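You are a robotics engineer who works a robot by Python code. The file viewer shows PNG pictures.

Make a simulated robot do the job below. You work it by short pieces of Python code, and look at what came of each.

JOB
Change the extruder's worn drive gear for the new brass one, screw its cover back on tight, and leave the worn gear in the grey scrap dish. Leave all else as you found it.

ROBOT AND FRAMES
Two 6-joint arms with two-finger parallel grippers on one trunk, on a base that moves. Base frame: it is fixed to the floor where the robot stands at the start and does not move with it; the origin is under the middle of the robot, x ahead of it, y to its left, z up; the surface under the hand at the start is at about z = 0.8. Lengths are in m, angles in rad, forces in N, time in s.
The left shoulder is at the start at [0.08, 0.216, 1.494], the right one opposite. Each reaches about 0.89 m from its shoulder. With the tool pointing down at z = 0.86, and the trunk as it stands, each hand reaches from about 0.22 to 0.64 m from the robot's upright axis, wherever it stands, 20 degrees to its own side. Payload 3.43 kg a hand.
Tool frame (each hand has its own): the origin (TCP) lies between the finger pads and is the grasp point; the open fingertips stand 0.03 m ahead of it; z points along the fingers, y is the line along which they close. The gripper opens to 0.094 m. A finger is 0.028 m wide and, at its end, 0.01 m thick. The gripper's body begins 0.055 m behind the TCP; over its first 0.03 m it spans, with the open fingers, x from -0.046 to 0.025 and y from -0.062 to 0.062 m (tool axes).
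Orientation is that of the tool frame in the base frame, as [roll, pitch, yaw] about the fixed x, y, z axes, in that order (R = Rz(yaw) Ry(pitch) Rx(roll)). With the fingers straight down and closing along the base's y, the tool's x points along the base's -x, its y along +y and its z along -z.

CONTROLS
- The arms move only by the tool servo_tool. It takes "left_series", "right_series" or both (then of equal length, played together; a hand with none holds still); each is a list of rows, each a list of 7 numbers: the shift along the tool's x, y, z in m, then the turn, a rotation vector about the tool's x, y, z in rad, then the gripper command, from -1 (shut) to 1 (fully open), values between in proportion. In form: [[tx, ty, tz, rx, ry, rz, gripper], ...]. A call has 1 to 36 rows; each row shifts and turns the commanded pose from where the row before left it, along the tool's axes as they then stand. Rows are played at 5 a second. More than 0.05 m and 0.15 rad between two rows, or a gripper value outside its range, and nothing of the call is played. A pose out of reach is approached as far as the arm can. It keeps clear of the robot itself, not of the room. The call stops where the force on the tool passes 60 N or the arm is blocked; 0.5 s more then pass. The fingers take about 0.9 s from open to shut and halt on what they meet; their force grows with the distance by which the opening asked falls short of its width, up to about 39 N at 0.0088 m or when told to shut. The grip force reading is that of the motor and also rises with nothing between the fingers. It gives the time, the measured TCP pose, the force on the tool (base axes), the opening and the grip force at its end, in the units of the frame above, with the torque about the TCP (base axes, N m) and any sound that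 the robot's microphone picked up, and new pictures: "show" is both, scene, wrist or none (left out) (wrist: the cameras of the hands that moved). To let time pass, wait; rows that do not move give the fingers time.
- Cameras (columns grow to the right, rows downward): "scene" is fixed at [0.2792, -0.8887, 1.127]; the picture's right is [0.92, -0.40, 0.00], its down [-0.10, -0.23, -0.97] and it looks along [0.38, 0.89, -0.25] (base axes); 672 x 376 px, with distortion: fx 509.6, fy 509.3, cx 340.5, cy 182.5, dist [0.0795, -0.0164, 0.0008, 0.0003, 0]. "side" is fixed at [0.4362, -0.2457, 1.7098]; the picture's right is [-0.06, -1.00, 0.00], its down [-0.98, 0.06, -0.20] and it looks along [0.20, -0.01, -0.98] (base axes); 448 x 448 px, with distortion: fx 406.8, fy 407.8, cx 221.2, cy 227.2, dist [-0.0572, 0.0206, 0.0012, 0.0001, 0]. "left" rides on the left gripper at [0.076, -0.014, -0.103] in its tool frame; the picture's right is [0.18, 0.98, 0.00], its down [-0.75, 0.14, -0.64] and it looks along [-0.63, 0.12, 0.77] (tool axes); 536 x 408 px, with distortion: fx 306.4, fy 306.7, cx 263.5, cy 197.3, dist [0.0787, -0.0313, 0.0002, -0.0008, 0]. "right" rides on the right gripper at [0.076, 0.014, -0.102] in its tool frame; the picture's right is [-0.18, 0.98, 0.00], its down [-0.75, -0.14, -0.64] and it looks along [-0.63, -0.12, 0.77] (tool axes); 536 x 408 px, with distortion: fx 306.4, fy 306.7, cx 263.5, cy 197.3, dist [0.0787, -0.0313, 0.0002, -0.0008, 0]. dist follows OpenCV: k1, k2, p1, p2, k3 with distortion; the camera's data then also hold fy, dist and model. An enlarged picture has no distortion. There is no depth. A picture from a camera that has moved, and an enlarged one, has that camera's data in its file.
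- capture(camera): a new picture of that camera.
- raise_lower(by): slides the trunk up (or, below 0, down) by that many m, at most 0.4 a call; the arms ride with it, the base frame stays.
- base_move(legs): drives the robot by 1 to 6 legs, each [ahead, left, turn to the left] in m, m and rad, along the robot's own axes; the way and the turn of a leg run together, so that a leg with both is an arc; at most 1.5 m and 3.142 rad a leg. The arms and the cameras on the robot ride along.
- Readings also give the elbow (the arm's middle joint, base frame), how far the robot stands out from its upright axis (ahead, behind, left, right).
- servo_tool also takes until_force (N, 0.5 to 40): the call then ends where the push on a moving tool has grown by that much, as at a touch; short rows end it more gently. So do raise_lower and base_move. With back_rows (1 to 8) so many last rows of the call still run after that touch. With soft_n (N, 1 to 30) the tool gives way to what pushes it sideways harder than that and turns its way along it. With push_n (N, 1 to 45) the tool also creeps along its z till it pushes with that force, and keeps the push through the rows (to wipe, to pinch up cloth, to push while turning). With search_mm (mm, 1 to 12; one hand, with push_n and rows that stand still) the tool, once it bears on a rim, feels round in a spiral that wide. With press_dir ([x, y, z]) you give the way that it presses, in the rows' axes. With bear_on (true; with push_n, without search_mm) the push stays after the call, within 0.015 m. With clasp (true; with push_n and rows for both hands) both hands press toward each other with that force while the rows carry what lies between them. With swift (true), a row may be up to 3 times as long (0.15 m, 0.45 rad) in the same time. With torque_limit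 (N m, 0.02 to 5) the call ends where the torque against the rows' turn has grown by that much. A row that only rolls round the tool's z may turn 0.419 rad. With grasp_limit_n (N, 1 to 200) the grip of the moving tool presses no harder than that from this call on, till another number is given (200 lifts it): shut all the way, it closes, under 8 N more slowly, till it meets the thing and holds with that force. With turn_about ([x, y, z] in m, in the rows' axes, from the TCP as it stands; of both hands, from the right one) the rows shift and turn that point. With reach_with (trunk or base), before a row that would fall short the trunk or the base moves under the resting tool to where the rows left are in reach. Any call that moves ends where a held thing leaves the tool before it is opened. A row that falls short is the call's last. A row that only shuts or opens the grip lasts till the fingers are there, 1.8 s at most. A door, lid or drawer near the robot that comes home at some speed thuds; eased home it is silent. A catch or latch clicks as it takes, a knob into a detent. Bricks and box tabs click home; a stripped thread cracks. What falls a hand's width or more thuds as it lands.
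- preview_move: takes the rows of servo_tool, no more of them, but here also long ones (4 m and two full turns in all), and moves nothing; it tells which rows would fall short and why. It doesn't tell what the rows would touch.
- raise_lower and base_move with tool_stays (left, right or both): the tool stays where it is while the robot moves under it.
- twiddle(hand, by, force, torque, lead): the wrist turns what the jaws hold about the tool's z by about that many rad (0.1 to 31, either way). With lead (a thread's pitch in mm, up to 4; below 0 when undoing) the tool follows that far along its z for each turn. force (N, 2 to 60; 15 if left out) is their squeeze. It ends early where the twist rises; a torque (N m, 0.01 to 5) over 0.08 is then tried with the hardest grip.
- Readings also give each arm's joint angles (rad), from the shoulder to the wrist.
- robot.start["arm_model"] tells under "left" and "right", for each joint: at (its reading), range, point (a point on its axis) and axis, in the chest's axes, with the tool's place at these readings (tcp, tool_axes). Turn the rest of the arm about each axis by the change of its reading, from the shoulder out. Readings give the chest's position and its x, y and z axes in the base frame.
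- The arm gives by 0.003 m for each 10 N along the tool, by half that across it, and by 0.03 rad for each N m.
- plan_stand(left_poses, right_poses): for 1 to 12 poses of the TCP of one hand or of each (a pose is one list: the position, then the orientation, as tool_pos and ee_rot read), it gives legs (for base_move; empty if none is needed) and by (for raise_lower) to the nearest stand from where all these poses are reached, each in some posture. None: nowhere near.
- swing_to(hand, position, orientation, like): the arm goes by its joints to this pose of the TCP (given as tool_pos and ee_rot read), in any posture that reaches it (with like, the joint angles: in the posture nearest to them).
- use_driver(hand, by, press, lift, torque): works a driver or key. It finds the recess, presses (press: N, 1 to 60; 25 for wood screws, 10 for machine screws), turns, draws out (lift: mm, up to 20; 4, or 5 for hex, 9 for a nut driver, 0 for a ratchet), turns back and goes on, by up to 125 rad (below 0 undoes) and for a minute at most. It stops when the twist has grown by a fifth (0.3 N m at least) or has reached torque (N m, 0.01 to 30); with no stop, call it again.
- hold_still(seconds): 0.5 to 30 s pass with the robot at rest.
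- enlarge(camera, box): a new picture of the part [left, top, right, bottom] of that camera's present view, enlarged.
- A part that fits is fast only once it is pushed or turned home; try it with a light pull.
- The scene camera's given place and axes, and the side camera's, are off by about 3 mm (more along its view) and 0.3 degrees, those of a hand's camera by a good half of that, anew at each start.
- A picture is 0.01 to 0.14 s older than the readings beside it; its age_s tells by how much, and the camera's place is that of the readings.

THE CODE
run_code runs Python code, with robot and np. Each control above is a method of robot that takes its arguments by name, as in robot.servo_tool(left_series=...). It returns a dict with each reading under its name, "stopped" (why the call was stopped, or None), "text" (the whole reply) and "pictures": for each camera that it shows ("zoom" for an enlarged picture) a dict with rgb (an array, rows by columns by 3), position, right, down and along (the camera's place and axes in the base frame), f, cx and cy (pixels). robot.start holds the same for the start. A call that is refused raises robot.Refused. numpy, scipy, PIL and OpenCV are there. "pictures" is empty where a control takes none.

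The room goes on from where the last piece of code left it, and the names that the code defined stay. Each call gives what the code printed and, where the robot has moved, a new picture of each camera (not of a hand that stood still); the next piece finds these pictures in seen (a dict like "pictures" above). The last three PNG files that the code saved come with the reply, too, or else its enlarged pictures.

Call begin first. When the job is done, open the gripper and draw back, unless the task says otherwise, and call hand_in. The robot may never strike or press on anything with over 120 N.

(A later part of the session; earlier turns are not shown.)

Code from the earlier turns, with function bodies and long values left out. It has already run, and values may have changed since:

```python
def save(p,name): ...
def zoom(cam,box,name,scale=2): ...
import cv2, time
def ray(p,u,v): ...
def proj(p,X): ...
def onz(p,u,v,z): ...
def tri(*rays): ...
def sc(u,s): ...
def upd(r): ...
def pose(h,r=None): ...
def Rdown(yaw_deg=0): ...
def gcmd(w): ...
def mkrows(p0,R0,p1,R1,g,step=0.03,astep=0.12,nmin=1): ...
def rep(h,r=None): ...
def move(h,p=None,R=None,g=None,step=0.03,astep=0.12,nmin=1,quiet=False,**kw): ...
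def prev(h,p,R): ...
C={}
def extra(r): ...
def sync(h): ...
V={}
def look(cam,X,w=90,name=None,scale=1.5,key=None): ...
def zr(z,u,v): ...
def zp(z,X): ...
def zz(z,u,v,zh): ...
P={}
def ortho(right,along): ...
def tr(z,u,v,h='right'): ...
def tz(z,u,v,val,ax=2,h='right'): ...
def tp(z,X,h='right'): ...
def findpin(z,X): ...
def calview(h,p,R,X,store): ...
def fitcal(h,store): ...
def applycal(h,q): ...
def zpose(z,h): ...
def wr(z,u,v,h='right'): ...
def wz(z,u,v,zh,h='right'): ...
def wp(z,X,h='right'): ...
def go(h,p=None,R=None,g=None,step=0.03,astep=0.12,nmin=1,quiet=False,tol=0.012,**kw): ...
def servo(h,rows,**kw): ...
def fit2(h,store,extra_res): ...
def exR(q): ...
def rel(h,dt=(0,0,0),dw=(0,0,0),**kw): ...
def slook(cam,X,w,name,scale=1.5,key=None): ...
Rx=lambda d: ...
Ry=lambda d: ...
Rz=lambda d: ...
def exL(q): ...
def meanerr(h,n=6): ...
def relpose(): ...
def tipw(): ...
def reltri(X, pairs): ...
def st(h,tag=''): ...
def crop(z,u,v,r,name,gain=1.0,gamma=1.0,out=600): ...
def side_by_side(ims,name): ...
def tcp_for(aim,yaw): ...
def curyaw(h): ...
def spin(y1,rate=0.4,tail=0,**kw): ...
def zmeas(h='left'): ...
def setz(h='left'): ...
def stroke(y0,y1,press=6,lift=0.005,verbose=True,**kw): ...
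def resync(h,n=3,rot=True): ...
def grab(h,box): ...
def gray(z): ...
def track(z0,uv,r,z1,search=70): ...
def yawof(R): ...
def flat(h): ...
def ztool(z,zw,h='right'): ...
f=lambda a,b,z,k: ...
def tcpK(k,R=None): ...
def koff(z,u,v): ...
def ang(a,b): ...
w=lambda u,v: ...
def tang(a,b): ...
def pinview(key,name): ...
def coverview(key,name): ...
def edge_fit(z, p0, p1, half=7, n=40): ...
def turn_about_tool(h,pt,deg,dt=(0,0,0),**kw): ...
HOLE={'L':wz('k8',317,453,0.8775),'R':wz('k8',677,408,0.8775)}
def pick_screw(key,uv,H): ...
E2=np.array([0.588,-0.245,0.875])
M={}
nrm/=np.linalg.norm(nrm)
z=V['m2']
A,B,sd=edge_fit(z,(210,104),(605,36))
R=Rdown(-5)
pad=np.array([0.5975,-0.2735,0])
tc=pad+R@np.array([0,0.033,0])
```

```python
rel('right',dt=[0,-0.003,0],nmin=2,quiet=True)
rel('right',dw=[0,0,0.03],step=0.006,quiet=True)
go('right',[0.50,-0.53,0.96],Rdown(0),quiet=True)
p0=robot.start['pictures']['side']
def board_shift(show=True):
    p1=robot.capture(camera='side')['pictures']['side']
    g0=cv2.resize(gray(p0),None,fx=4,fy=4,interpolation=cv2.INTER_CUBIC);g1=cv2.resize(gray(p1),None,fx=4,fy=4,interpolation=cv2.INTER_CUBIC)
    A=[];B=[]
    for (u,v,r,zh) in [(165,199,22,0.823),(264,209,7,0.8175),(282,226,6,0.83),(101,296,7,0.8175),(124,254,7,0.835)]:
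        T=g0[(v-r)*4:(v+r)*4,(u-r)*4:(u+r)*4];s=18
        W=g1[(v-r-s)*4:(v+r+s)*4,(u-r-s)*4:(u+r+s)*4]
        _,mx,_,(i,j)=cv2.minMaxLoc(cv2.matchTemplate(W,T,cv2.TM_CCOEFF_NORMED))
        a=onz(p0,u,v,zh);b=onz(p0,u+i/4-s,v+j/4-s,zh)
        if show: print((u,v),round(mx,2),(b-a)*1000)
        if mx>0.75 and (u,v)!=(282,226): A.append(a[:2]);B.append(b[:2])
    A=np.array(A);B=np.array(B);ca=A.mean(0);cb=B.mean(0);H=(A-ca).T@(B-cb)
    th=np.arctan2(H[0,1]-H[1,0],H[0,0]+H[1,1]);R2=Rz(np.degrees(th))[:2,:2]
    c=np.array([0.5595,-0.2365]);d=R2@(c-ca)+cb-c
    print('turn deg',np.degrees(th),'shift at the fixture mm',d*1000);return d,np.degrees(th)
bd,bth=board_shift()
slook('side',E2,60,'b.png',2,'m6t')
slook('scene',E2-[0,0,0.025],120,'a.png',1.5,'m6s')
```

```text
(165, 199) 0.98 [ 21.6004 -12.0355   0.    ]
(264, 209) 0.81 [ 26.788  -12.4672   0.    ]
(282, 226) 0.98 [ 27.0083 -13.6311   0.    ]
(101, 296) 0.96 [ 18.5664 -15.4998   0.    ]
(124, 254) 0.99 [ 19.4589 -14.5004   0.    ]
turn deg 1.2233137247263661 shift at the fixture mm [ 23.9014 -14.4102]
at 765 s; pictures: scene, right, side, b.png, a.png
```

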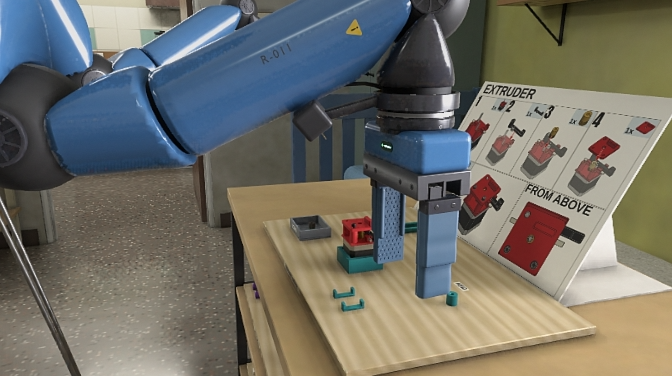

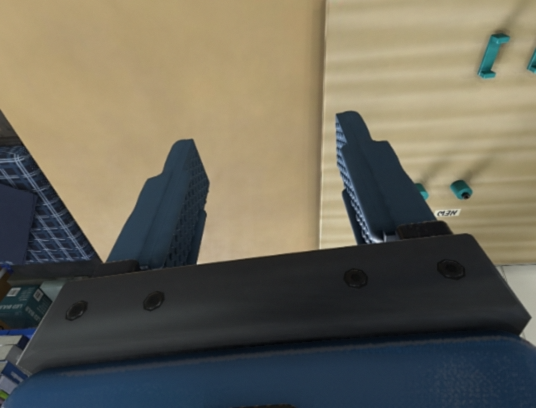

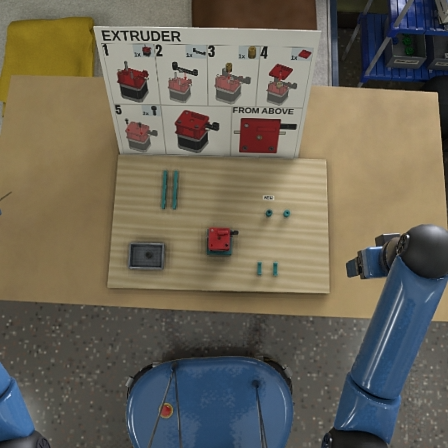

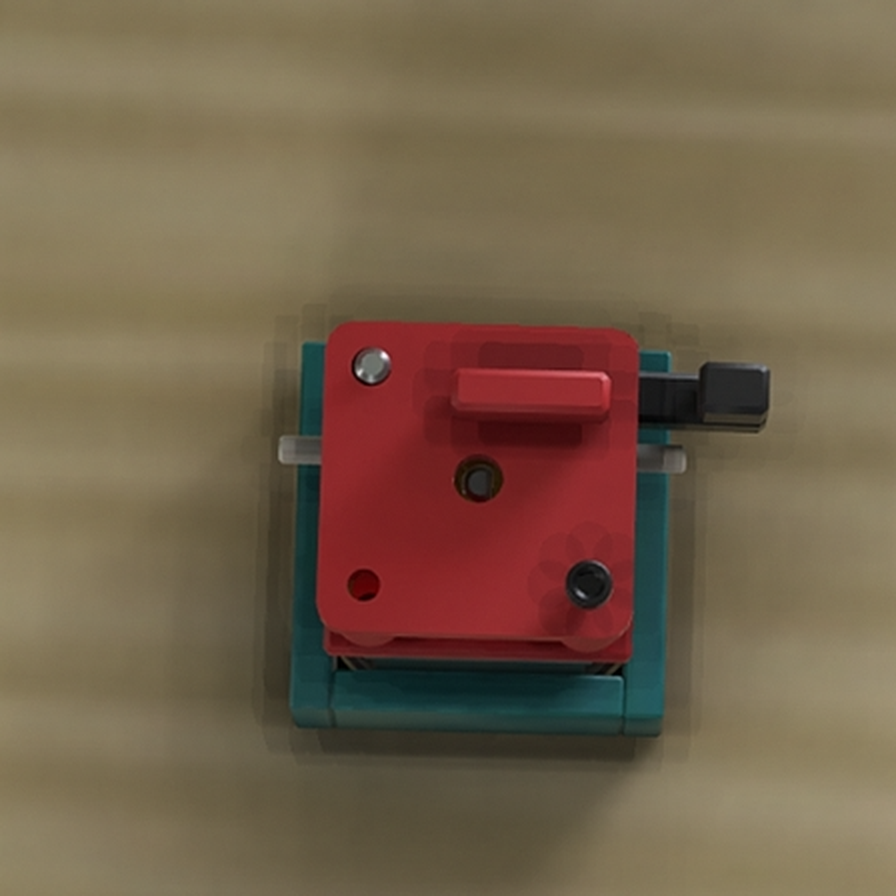

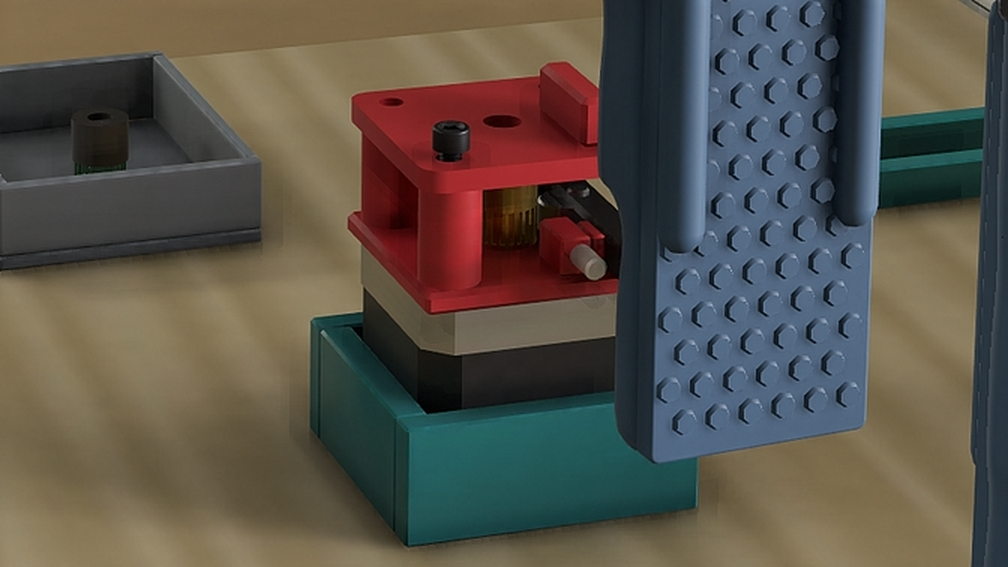

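```python
PK=np.array([0.5632+bd[0],-0.2333+bd[1],0.85])
go('right',[PK[0],PK[1],0.94],Rdown(85),g=gcmd(0.072),astep=0.15,quiet=True)
go('right',[PK[0],PK[1],0.88],step=0.004,until_force=3)
go('right',[PK[0],PK[1],0.850],step=0.003,until_force=3)
look('right',PK-[0,0,0.02],300,'a.png',1.7,'bd1')
slook('scene',E2-[0,0,0.02],160,'b.png',1.5)
```

```text
right t 770.8 pos [ 0.5883 -0.2494  0.8802] err [ 1.2 -1.7  0.2] mrad [-0. -3. -3.] F [0.5 0.4 0.3] op 0.072 gf 0.1 
right t 773.4 pos [ 0.5884 -0.2501  0.8512] err [ 1.3 -2.4  1.2] mrad [-0. -3. -3.] F [-0.7 -1.   0.4] op 0.072 gf 0.0
at 773 s; pictures: scene, right, side, a.png, b.png
```

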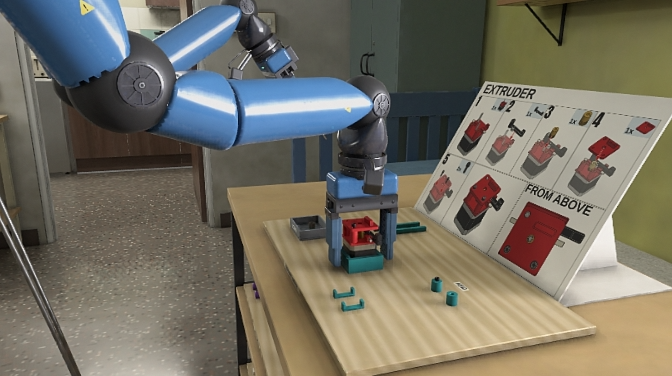

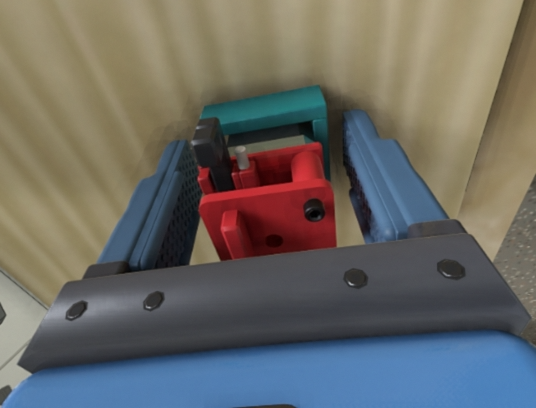

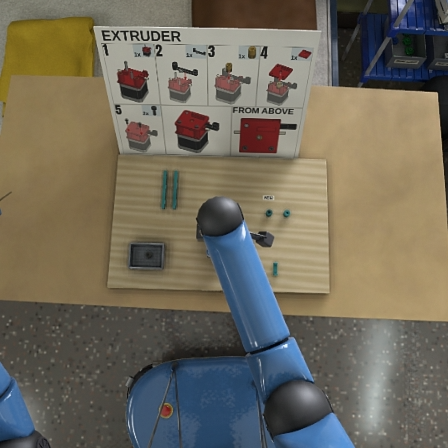

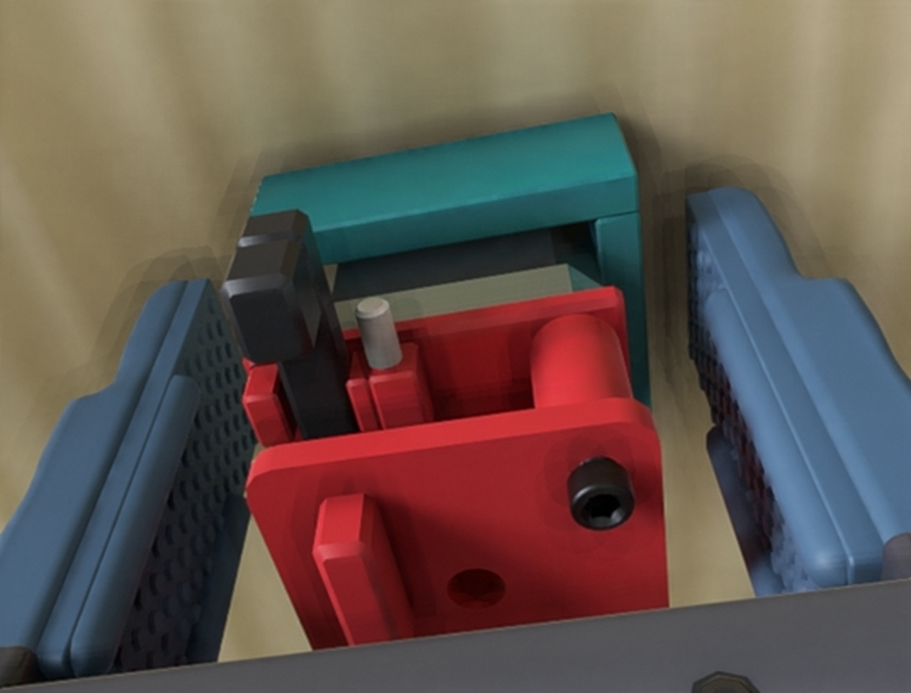

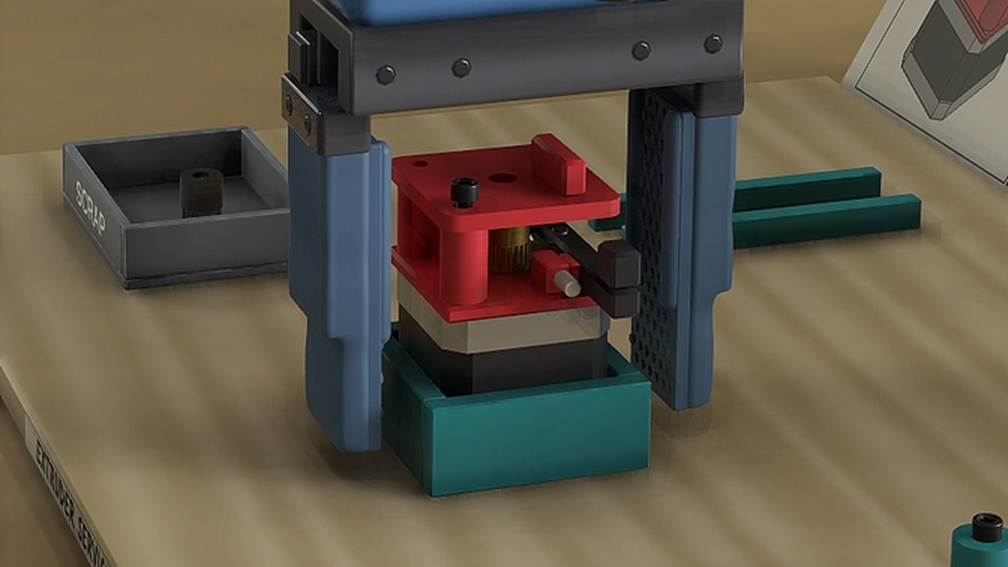

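```python
z=V['bd1'];a=tz(z,263,177,ztool(z,0.8122));b=tz(z,612,114,ztool(z,0.8122));print(a*1000,b*1000)
rel('right',dt=[0,(a[1]+b[1])/2,0],nmin=2,quiet=True)
go('right',g=-1,nmin=8,grasp_limit_n=10)
go('right',g=-1,nmin=4,grasp_limit_n=200)
p,R=C['right'];BD0=(p.copy(),R.copy())
go('right',p-np.r_[bd,0]*0.5,Rz(-bth*0.5)@R,step=0.001,until_force=25)
rep('right')
slook('scene',E2-[0,0,0.02],160,'b.png',1.5)
```

```text
[ 24.5227 -25.3614  37.8662] [24.4076 27.6479 37.8662]
right t 777.8 pos [ 0.5875 -0.2486  0.8498] err [ 1.5 -1.  -0.2] mrad [ 1. -2. -2.] F [-1.9 -2.   2. ] op 0.0546 gf 11.6 
right t 778.7 pos [ 0.5875 -0.2486  0.8498] err [ 1.5 -1.  -0.2] mrad [ 1. -2. -2.] F [-2.7 -3.2  1. ] op 0.0543 gf 38.7 
right t 781.9 pos [ 0.5779 -0.2417  0.8503] err [ 3.9 -1.3  0.3] mrad [-5. -3.  3.] F [ 5.1 -4.1  2.1] op 0.0543 gf 38.5 
right t 781.9 pos [ 0.5779 -0.2417  0.8503] rot [-3.138 -0.005 -1.666] F [ 5.1 -4.1  2.1] T [0.   0.34 0.  ] open 0.0543 gf 38.5 stop None
at 782 s; pictures: scene, right, side, b.png
```

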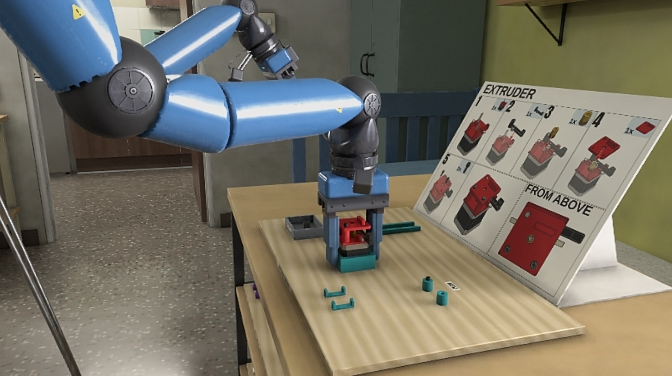

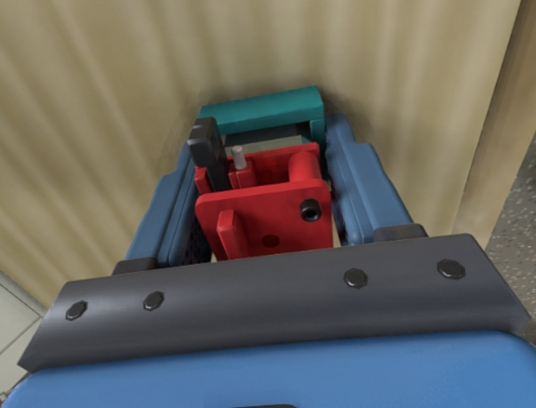

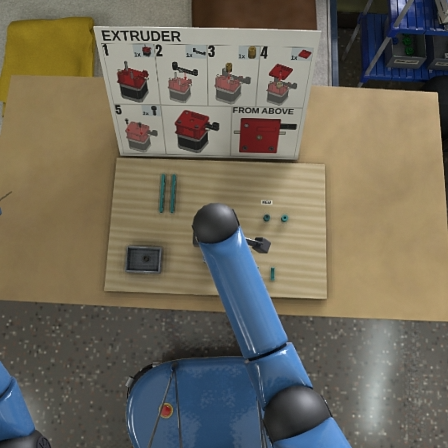

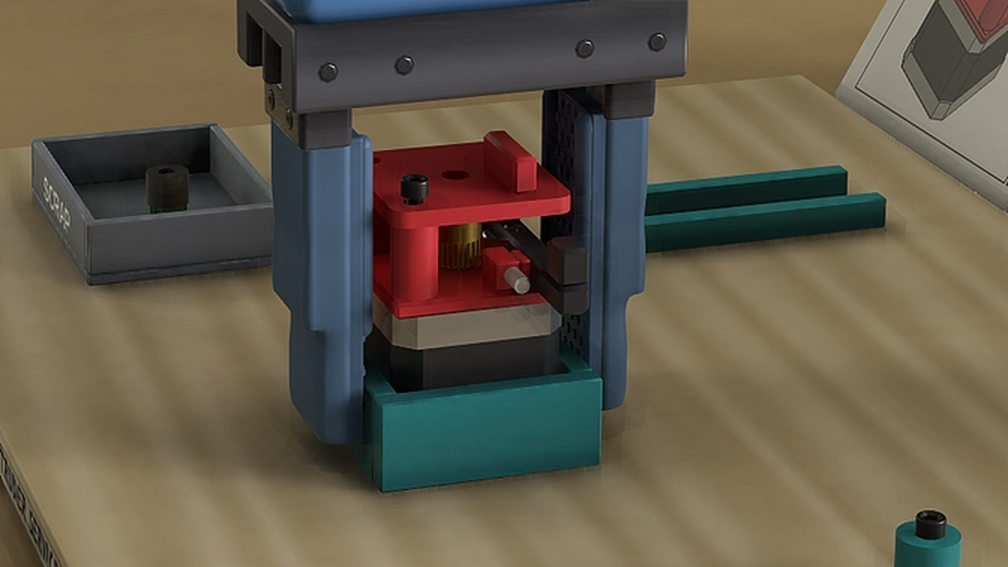

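```python
go('right',BD0[0]-np.r_[bd,0]*1.08,Rz(-bth*1.1)@BD0[1],step=0.001,until_force=25)
d2,t2=board_shift()
rel('right',dw=np.r_[bd,0]*0.06,nmin=2)
go('right',g=gcmd(0.072),nmin=6)
rel('right',dw=[0,0,0.03],step=0.005,quiet=True)
rel('right',dw=[0,0,0.06],step=0.015,quiet=True)
go('right',[0.53,-0.56,0.96],Rdown(56),g=gcmd(0.014),quiet=True)
bd2,bth2=board_shift()
slook('scene',P['hole'],80,'a.png',1.5,'m7s')
slook('side',P['hole'],60,'b.png',2,'m7t')
```

```text
right t 785.5 pos [ 0.5644 -0.2354  0.8504] err [ 4.3 -3.4  0.4] mrad [-6. -6. -0.] F [ 4.3 -6.8  5.3] op 0.0543 gf 38.6 
(165, 199) 0.99 [ 1.1332 -0.601   0.    ]
(264, 209) 0.85 [ 1.7045 -0.7066  0.    ]
(282, 226) 0.98 [ 1.6508 -0.7048  0.    ]
(101, 296) 0.96 [ 1.5828 -0.5568  0.    ]
(124, 254) 0.98 [ 2.1539 -0.5742  0.    ]
turn deg -0.019662458114824928 shift at the fixture mm [ 1.6068 -0.5967]
right t 786.1 pos [ 0.5643 -0.2353  0.8504] err [ 2.7 -2.4  0.4] mrad [-6. -6. -0.] F [ 2.1 -3.5  1.7] op 0.0543 gf 38.3 
right t 788.3 pos [ 0.5631 -0.2339  0.8502] err [ 1.5 -1.   0.2] mrad [-4. -4.  1.] F [ 0.9  0.8 -0.2] op 0.0725 gf 0.1 
(165, 199) 0.99 [ 1.1332 -0.601   0.    ]
(264, 209) 0.84 [ 1.1583 -0.0943  0.    ]
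(282, 226) 0.99 [ 1.0895 -0.6542  0.    ]
(101, 296) 0.96 [ 1.5828 -0.5568  0.    ]
(124, 254) 0.99 [ 1.6073 -0.5671  0.    ]
turn deg -0.042491691683334804 shift at the fixture mm [ 1.2909 -0.4267]
at 794 s; pictures: scene, right, side, a.png, b.png
```

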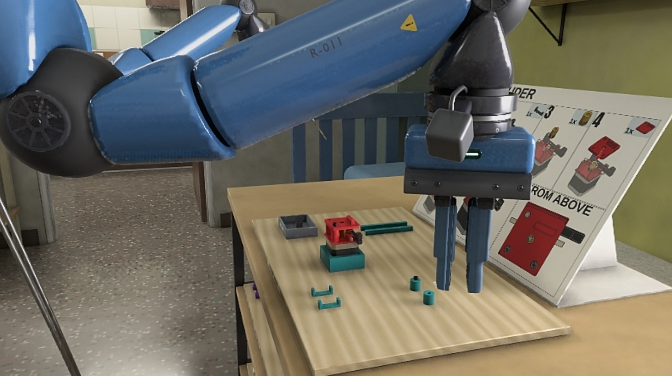

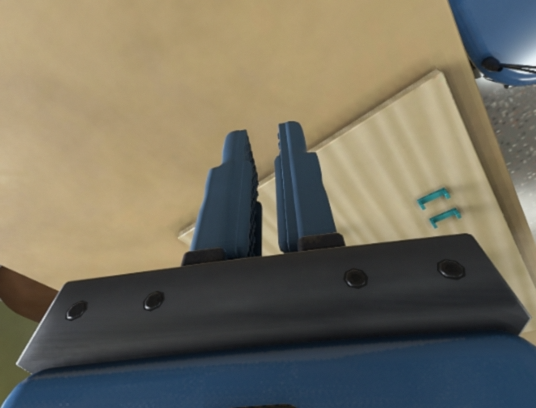

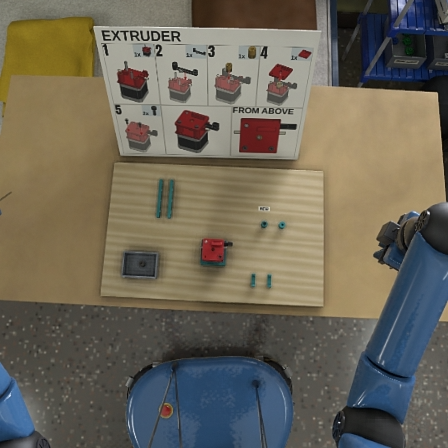

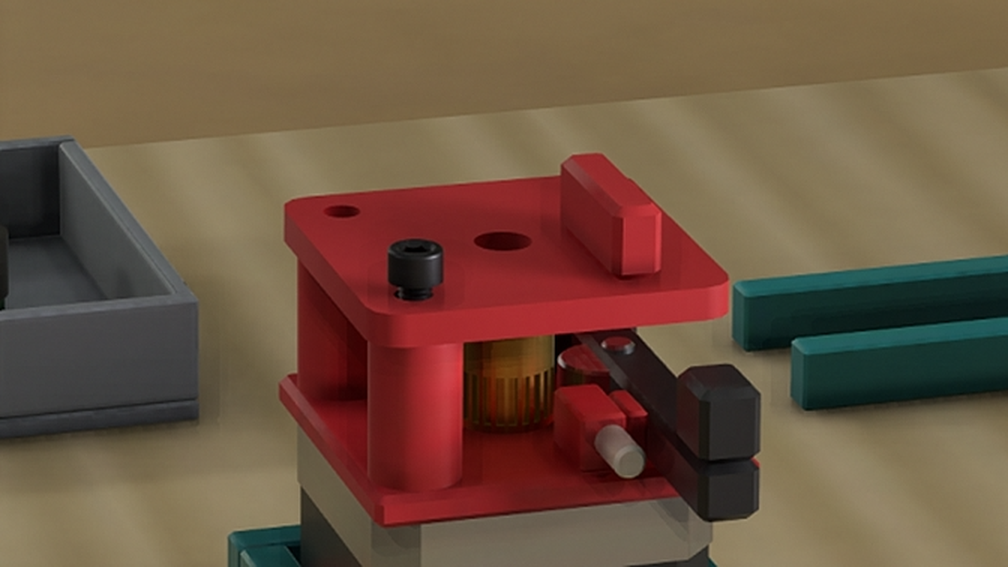

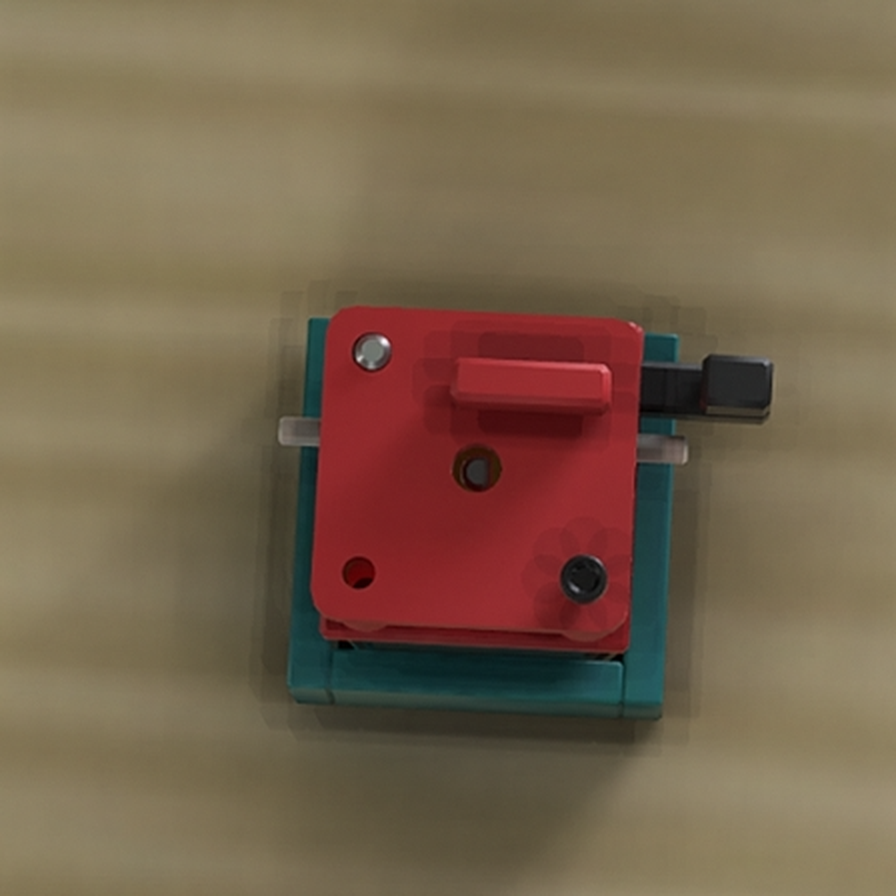

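```python
SHIFT=np.array([0.0012,-0.0005,0])
H1n=P['H1']+SHIFT
go('right',[H1n[0],H1n[1],0.90],Rdown(56),quiet=True)
go('right',[H1n[0],H1n[1],0.875],step=0.008,quiet=True)
go('right',[H1n[0],H1n[1],0.863],step=0.003)
look('right',H1n+[0,0,0.003],90,'a.png',1.7,'p2')
```

```text
right t 799.0 pos [ 0.6216 -0.3521  0.8636] err [-0.9 -0.8  0.6] mrad [-0. -0.  2.] F [ 1.5 -0.4 -0.2] op 0.0137 gf 0.0
at 799 s; pictures: scene, right, side, a.png
```

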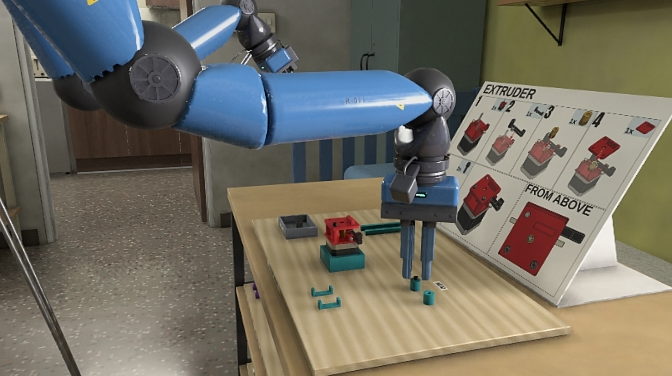

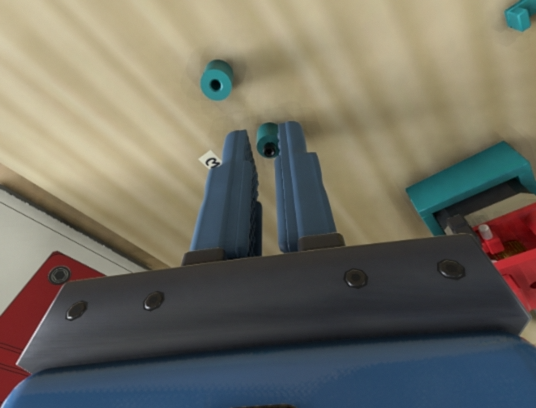

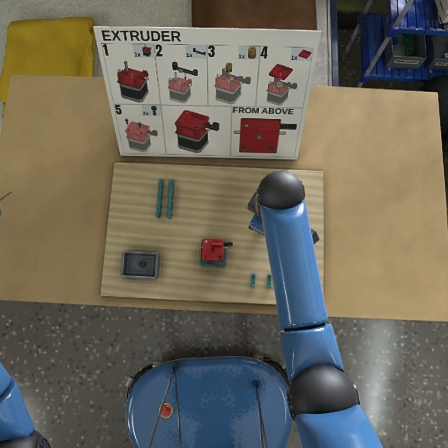

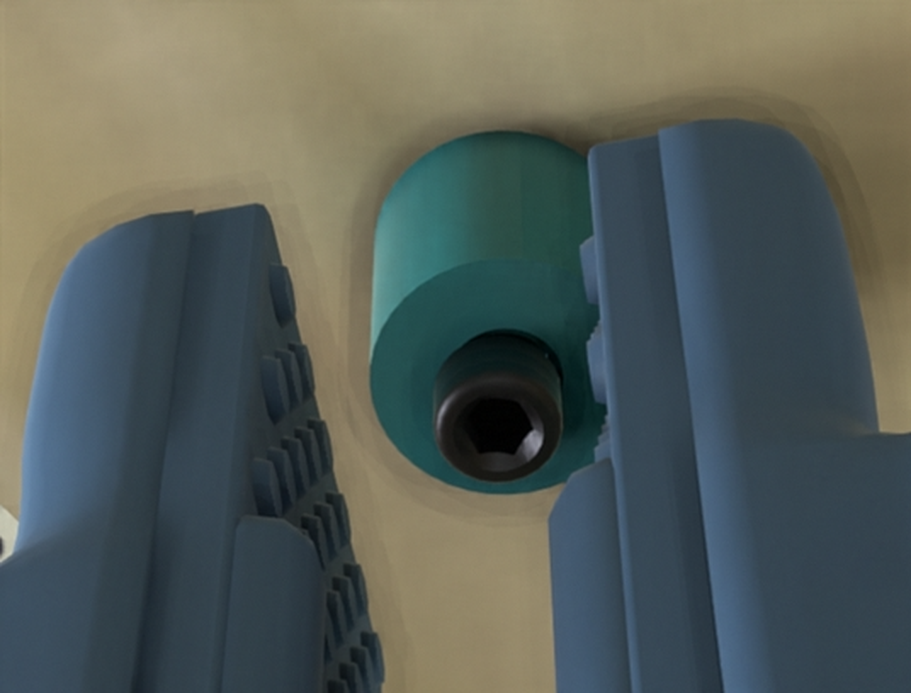

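```python
pick_screw('p2',(499,426),H1n)
```

```text
[-2.8698  0.7189 34.193 ]
right t 800.2 pos [ 0.623  -0.3507  0.8633] err [-0.5 -2.2  0.3] mrad [-0. -0.  2.] F [ 0.2  0.1 -0.1] op 0.0105 gf 0.1 
right t 803.3 pos [ 0.6242 -0.3499  0.8561] err [ 0.7 -1.4  5.1] mrad [-0. -0.  2.] F [-0.9  0.3  1.8] op 0.0105 gf 0.0 stopped in row 13 (right hand): the force on the tool changed by as much as was asked; the commanded pose now lies on the row's line, as far along as the tool got
right t 803.7 pos [ 0.6245 -0.3493  0.8563] err [ 1.  -0.8 -0.2] mrad [-0. -0.  2.] F [ 0.3 -0.2  0.1] op 0.0105 gf 0.1 
right t 806.3 pos [ 0.6249 -0.3482  0.8555] err [ 1.4  0.3 -1. ] mrad [-1.  0.  1.] F [-0.3 -0.1  0.7] op 0.0057 gf 16.0 
right t 810.2 pos [ 0.6232 -0.3504  0.8712] err [-0.3 -1.9 -1.3] mrad [-1.  0.  1.] F [0.1 0.1 0. ] op 0.0057 gf 16.6
at 810 s; pictures: scene, right, side, a.png, b.png, c.png
```

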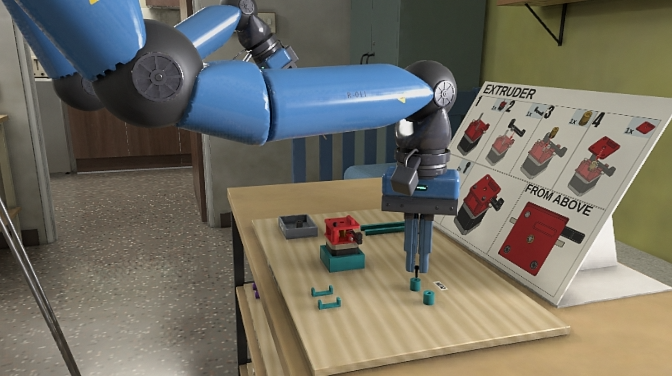

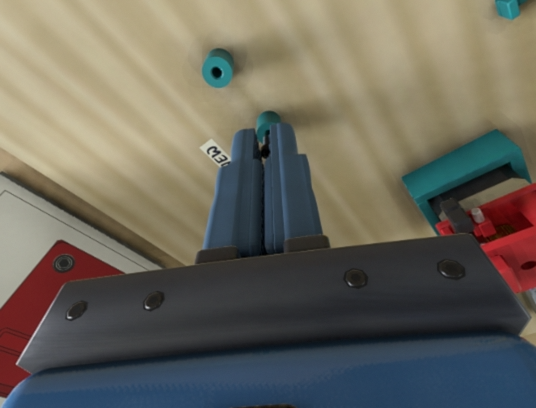

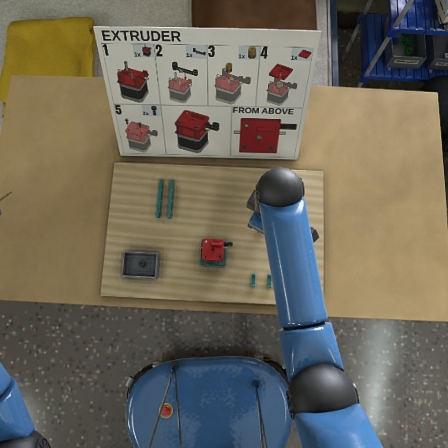

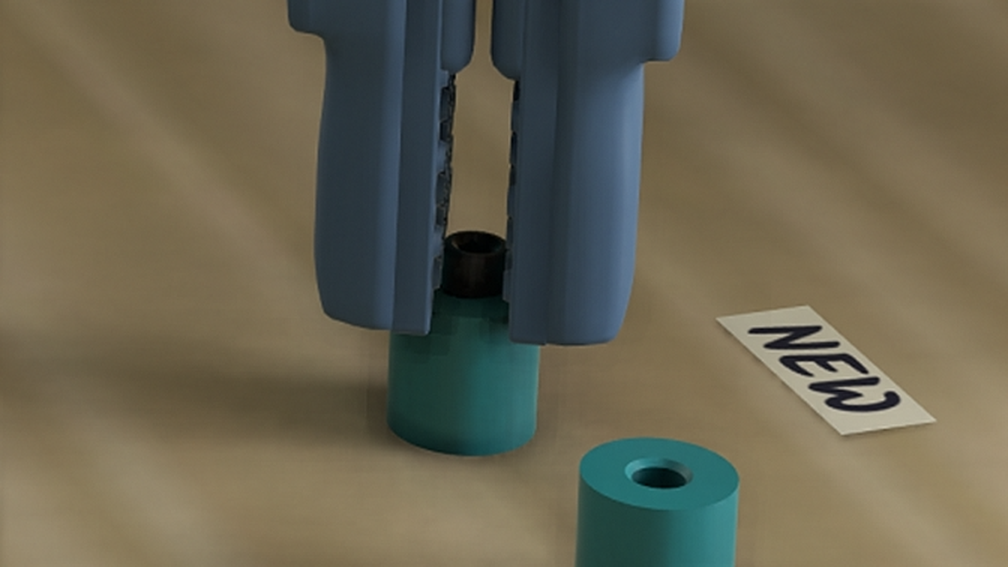

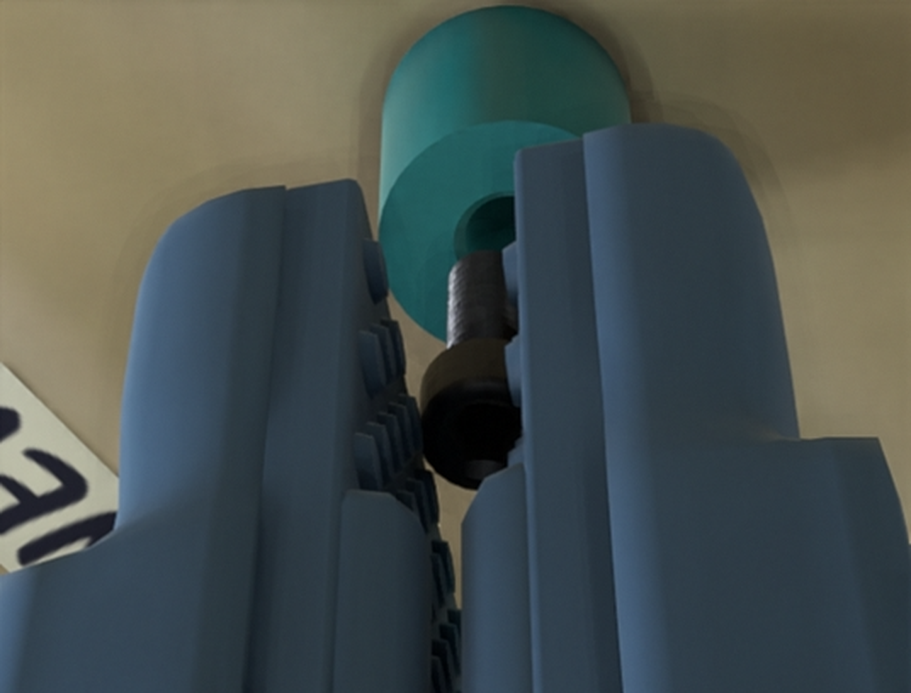

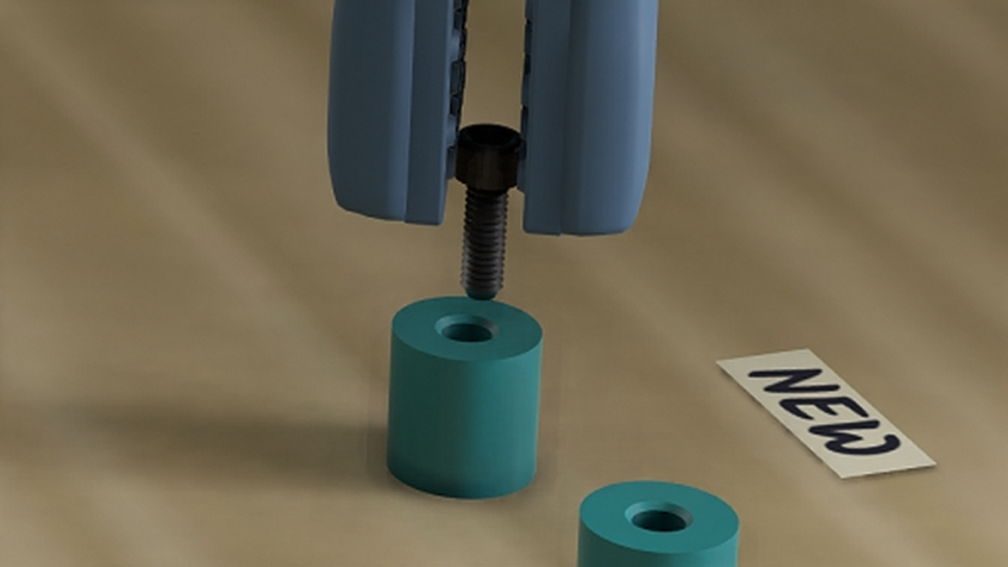

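```python
z=V['p2c'];print(tz(z,482,434,0.0267)*1000,tz(z,480,277,0.0423)*1000)
ST=tz(z,480,277,0.0423)
HL_=HOLE['L']+np.array([0.0004,0.0002,0])
rel('right',dw=[0,0,0.068],step=0.02,quiet=True)
R=Rdown(-23)
go('right',HL_-R@ST+[0,0,0.02],R,step=0.02,astep=0.15)
slook('scene',HL_+[0,0,0.016],56,'c.png',1.5,'q4s')
R=Rdown(67)
go('right',HL_-R@ST+[0,0,0.016],R,step=0.02,astep=0.15)
go('right',HL_-R@ST+[0,0,0.004],step=0.002,until_force=2)
look('right',HL_,90,'a.png',1.7,'q5')
slook('scene',HL_+[0,0,0.004],56,'b.png',1.5,'q5s')
```

```text
[ 0.9014 -0.0327 26.7   ] [ 0.6738 -0.0517 42.3   ]
right t 813.8 pos [ 0.5514 -0.2178  0.9379] err [-0.1 -1.9 -1.9] mrad [-3. -1. -0.] F [-0.2 -0.7  0.7] op 0.0057 gf 16.2 
right t 816.5 pos [ 0.5523 -0.2147  0.9345] err [ 1.2  0.4 -1.3] mrad [-0. -4.  0.] F [-1.  -0.1  0.6] op 0.0057 gf 16.4 
right t 818.2 pos [ 0.5515 -0.2156  0.9224] err [ 0.4 -0.5 -1.4] mrad [-3. -2. -4.] F [0.7 0.2 0.5] op 0.0057 gf 16.4
at 818 s; pictures: scene, right, side, c.png, a.png, b.png
```

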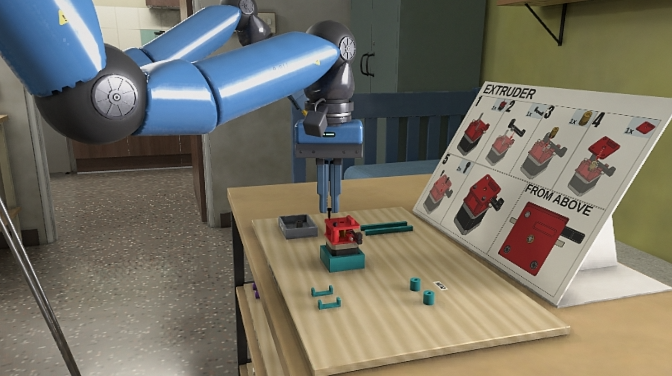

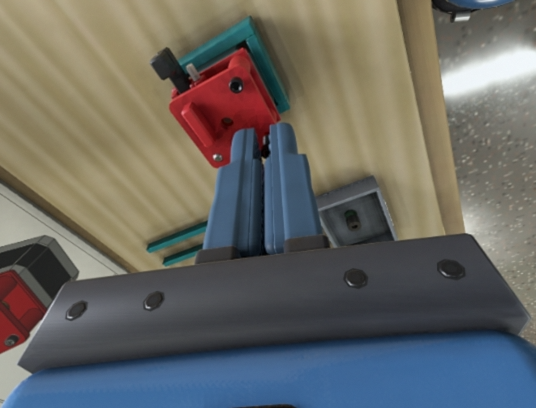

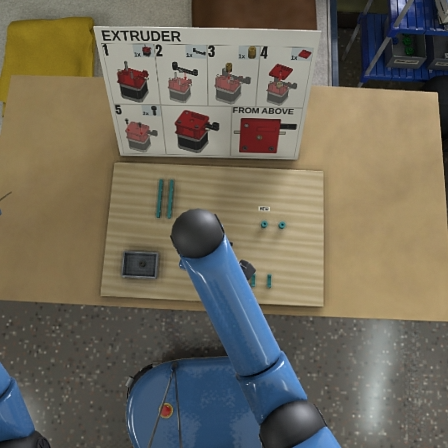

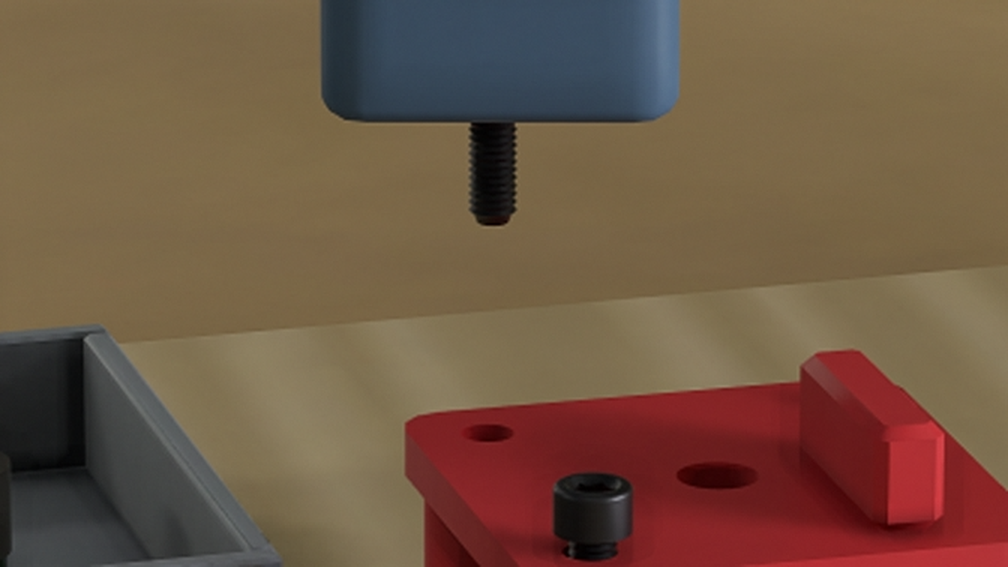

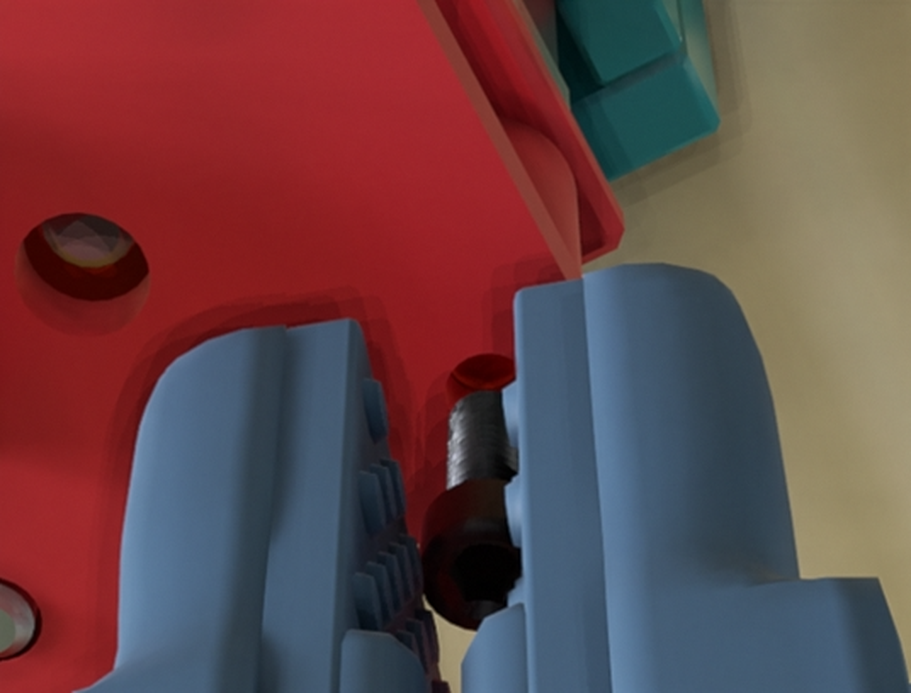

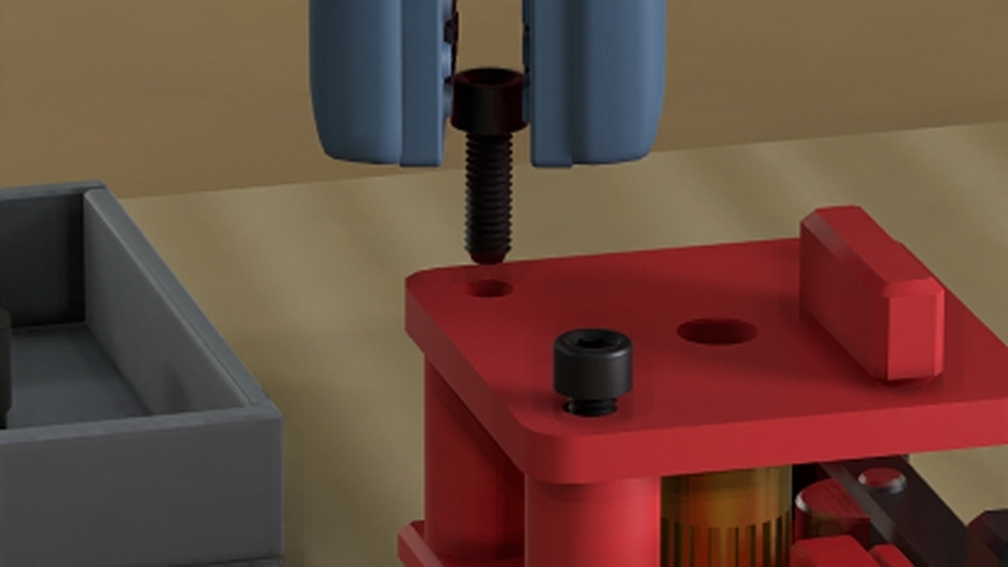

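```python
off,res=reltri(HL_,[(wr('q5',488,390),wr('q5',480,417)),(zr('q5s',489,288),zr('q5s',488,260))])
print(off*1000,res)
st('right')
import inspect
```

```text
[0.2175 0.0176 2.462 ] [0.0003 0.0003]
 t 818.2 p [ 0.5515 -0.2156  0.9224] yaw 66.8 lean [ 2. -3.] F [0.7 0.2 0.5] T [ 0.    0.03 -0.02] j7 -0.77 op 0.0057 gf 16.4 | 
at 818 s; pictures: none, as the robot has not moved
```

```python
rel('right',dw=[0,0,-0.0135],step=0.0005,until_force=2)
st('right')
look('right',HL_+[0,0,0.004],90,'a.png',1.5,'q6')
slook('scene',P['hole'],80,'b.png',1.5,'q6s')
```

```text
right t 821.7 pos [ 0.5502 -0.2157  0.9148] err [-0.9 -0.6  4.5] mrad [-2.  0. -4.] F [-0.3 -0.1  0.8] op 0.0057 gf 16.2 stopped in row 15 (right hand): the force on the tool changed by as much as was asked; the commanded pose now lies on the row's line, as far along as the tool got
 t 821.7 p [ 0.5502 -0.2157  0.9148] yaw 66.8 lean [-0. -2.] F [-0.3 -0.1  0.8] T [ 0.03 -0.03  0.  ] j7 -0.773 op 0.0057 gf 16.2 | stopped in row 15 (right hand): the force on the tool changed by as much as was asked; the commanded pose now lies on the row's line, as far along as the tool got
at 822 s; pictures: scene, right, side, a.png, b.png
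```

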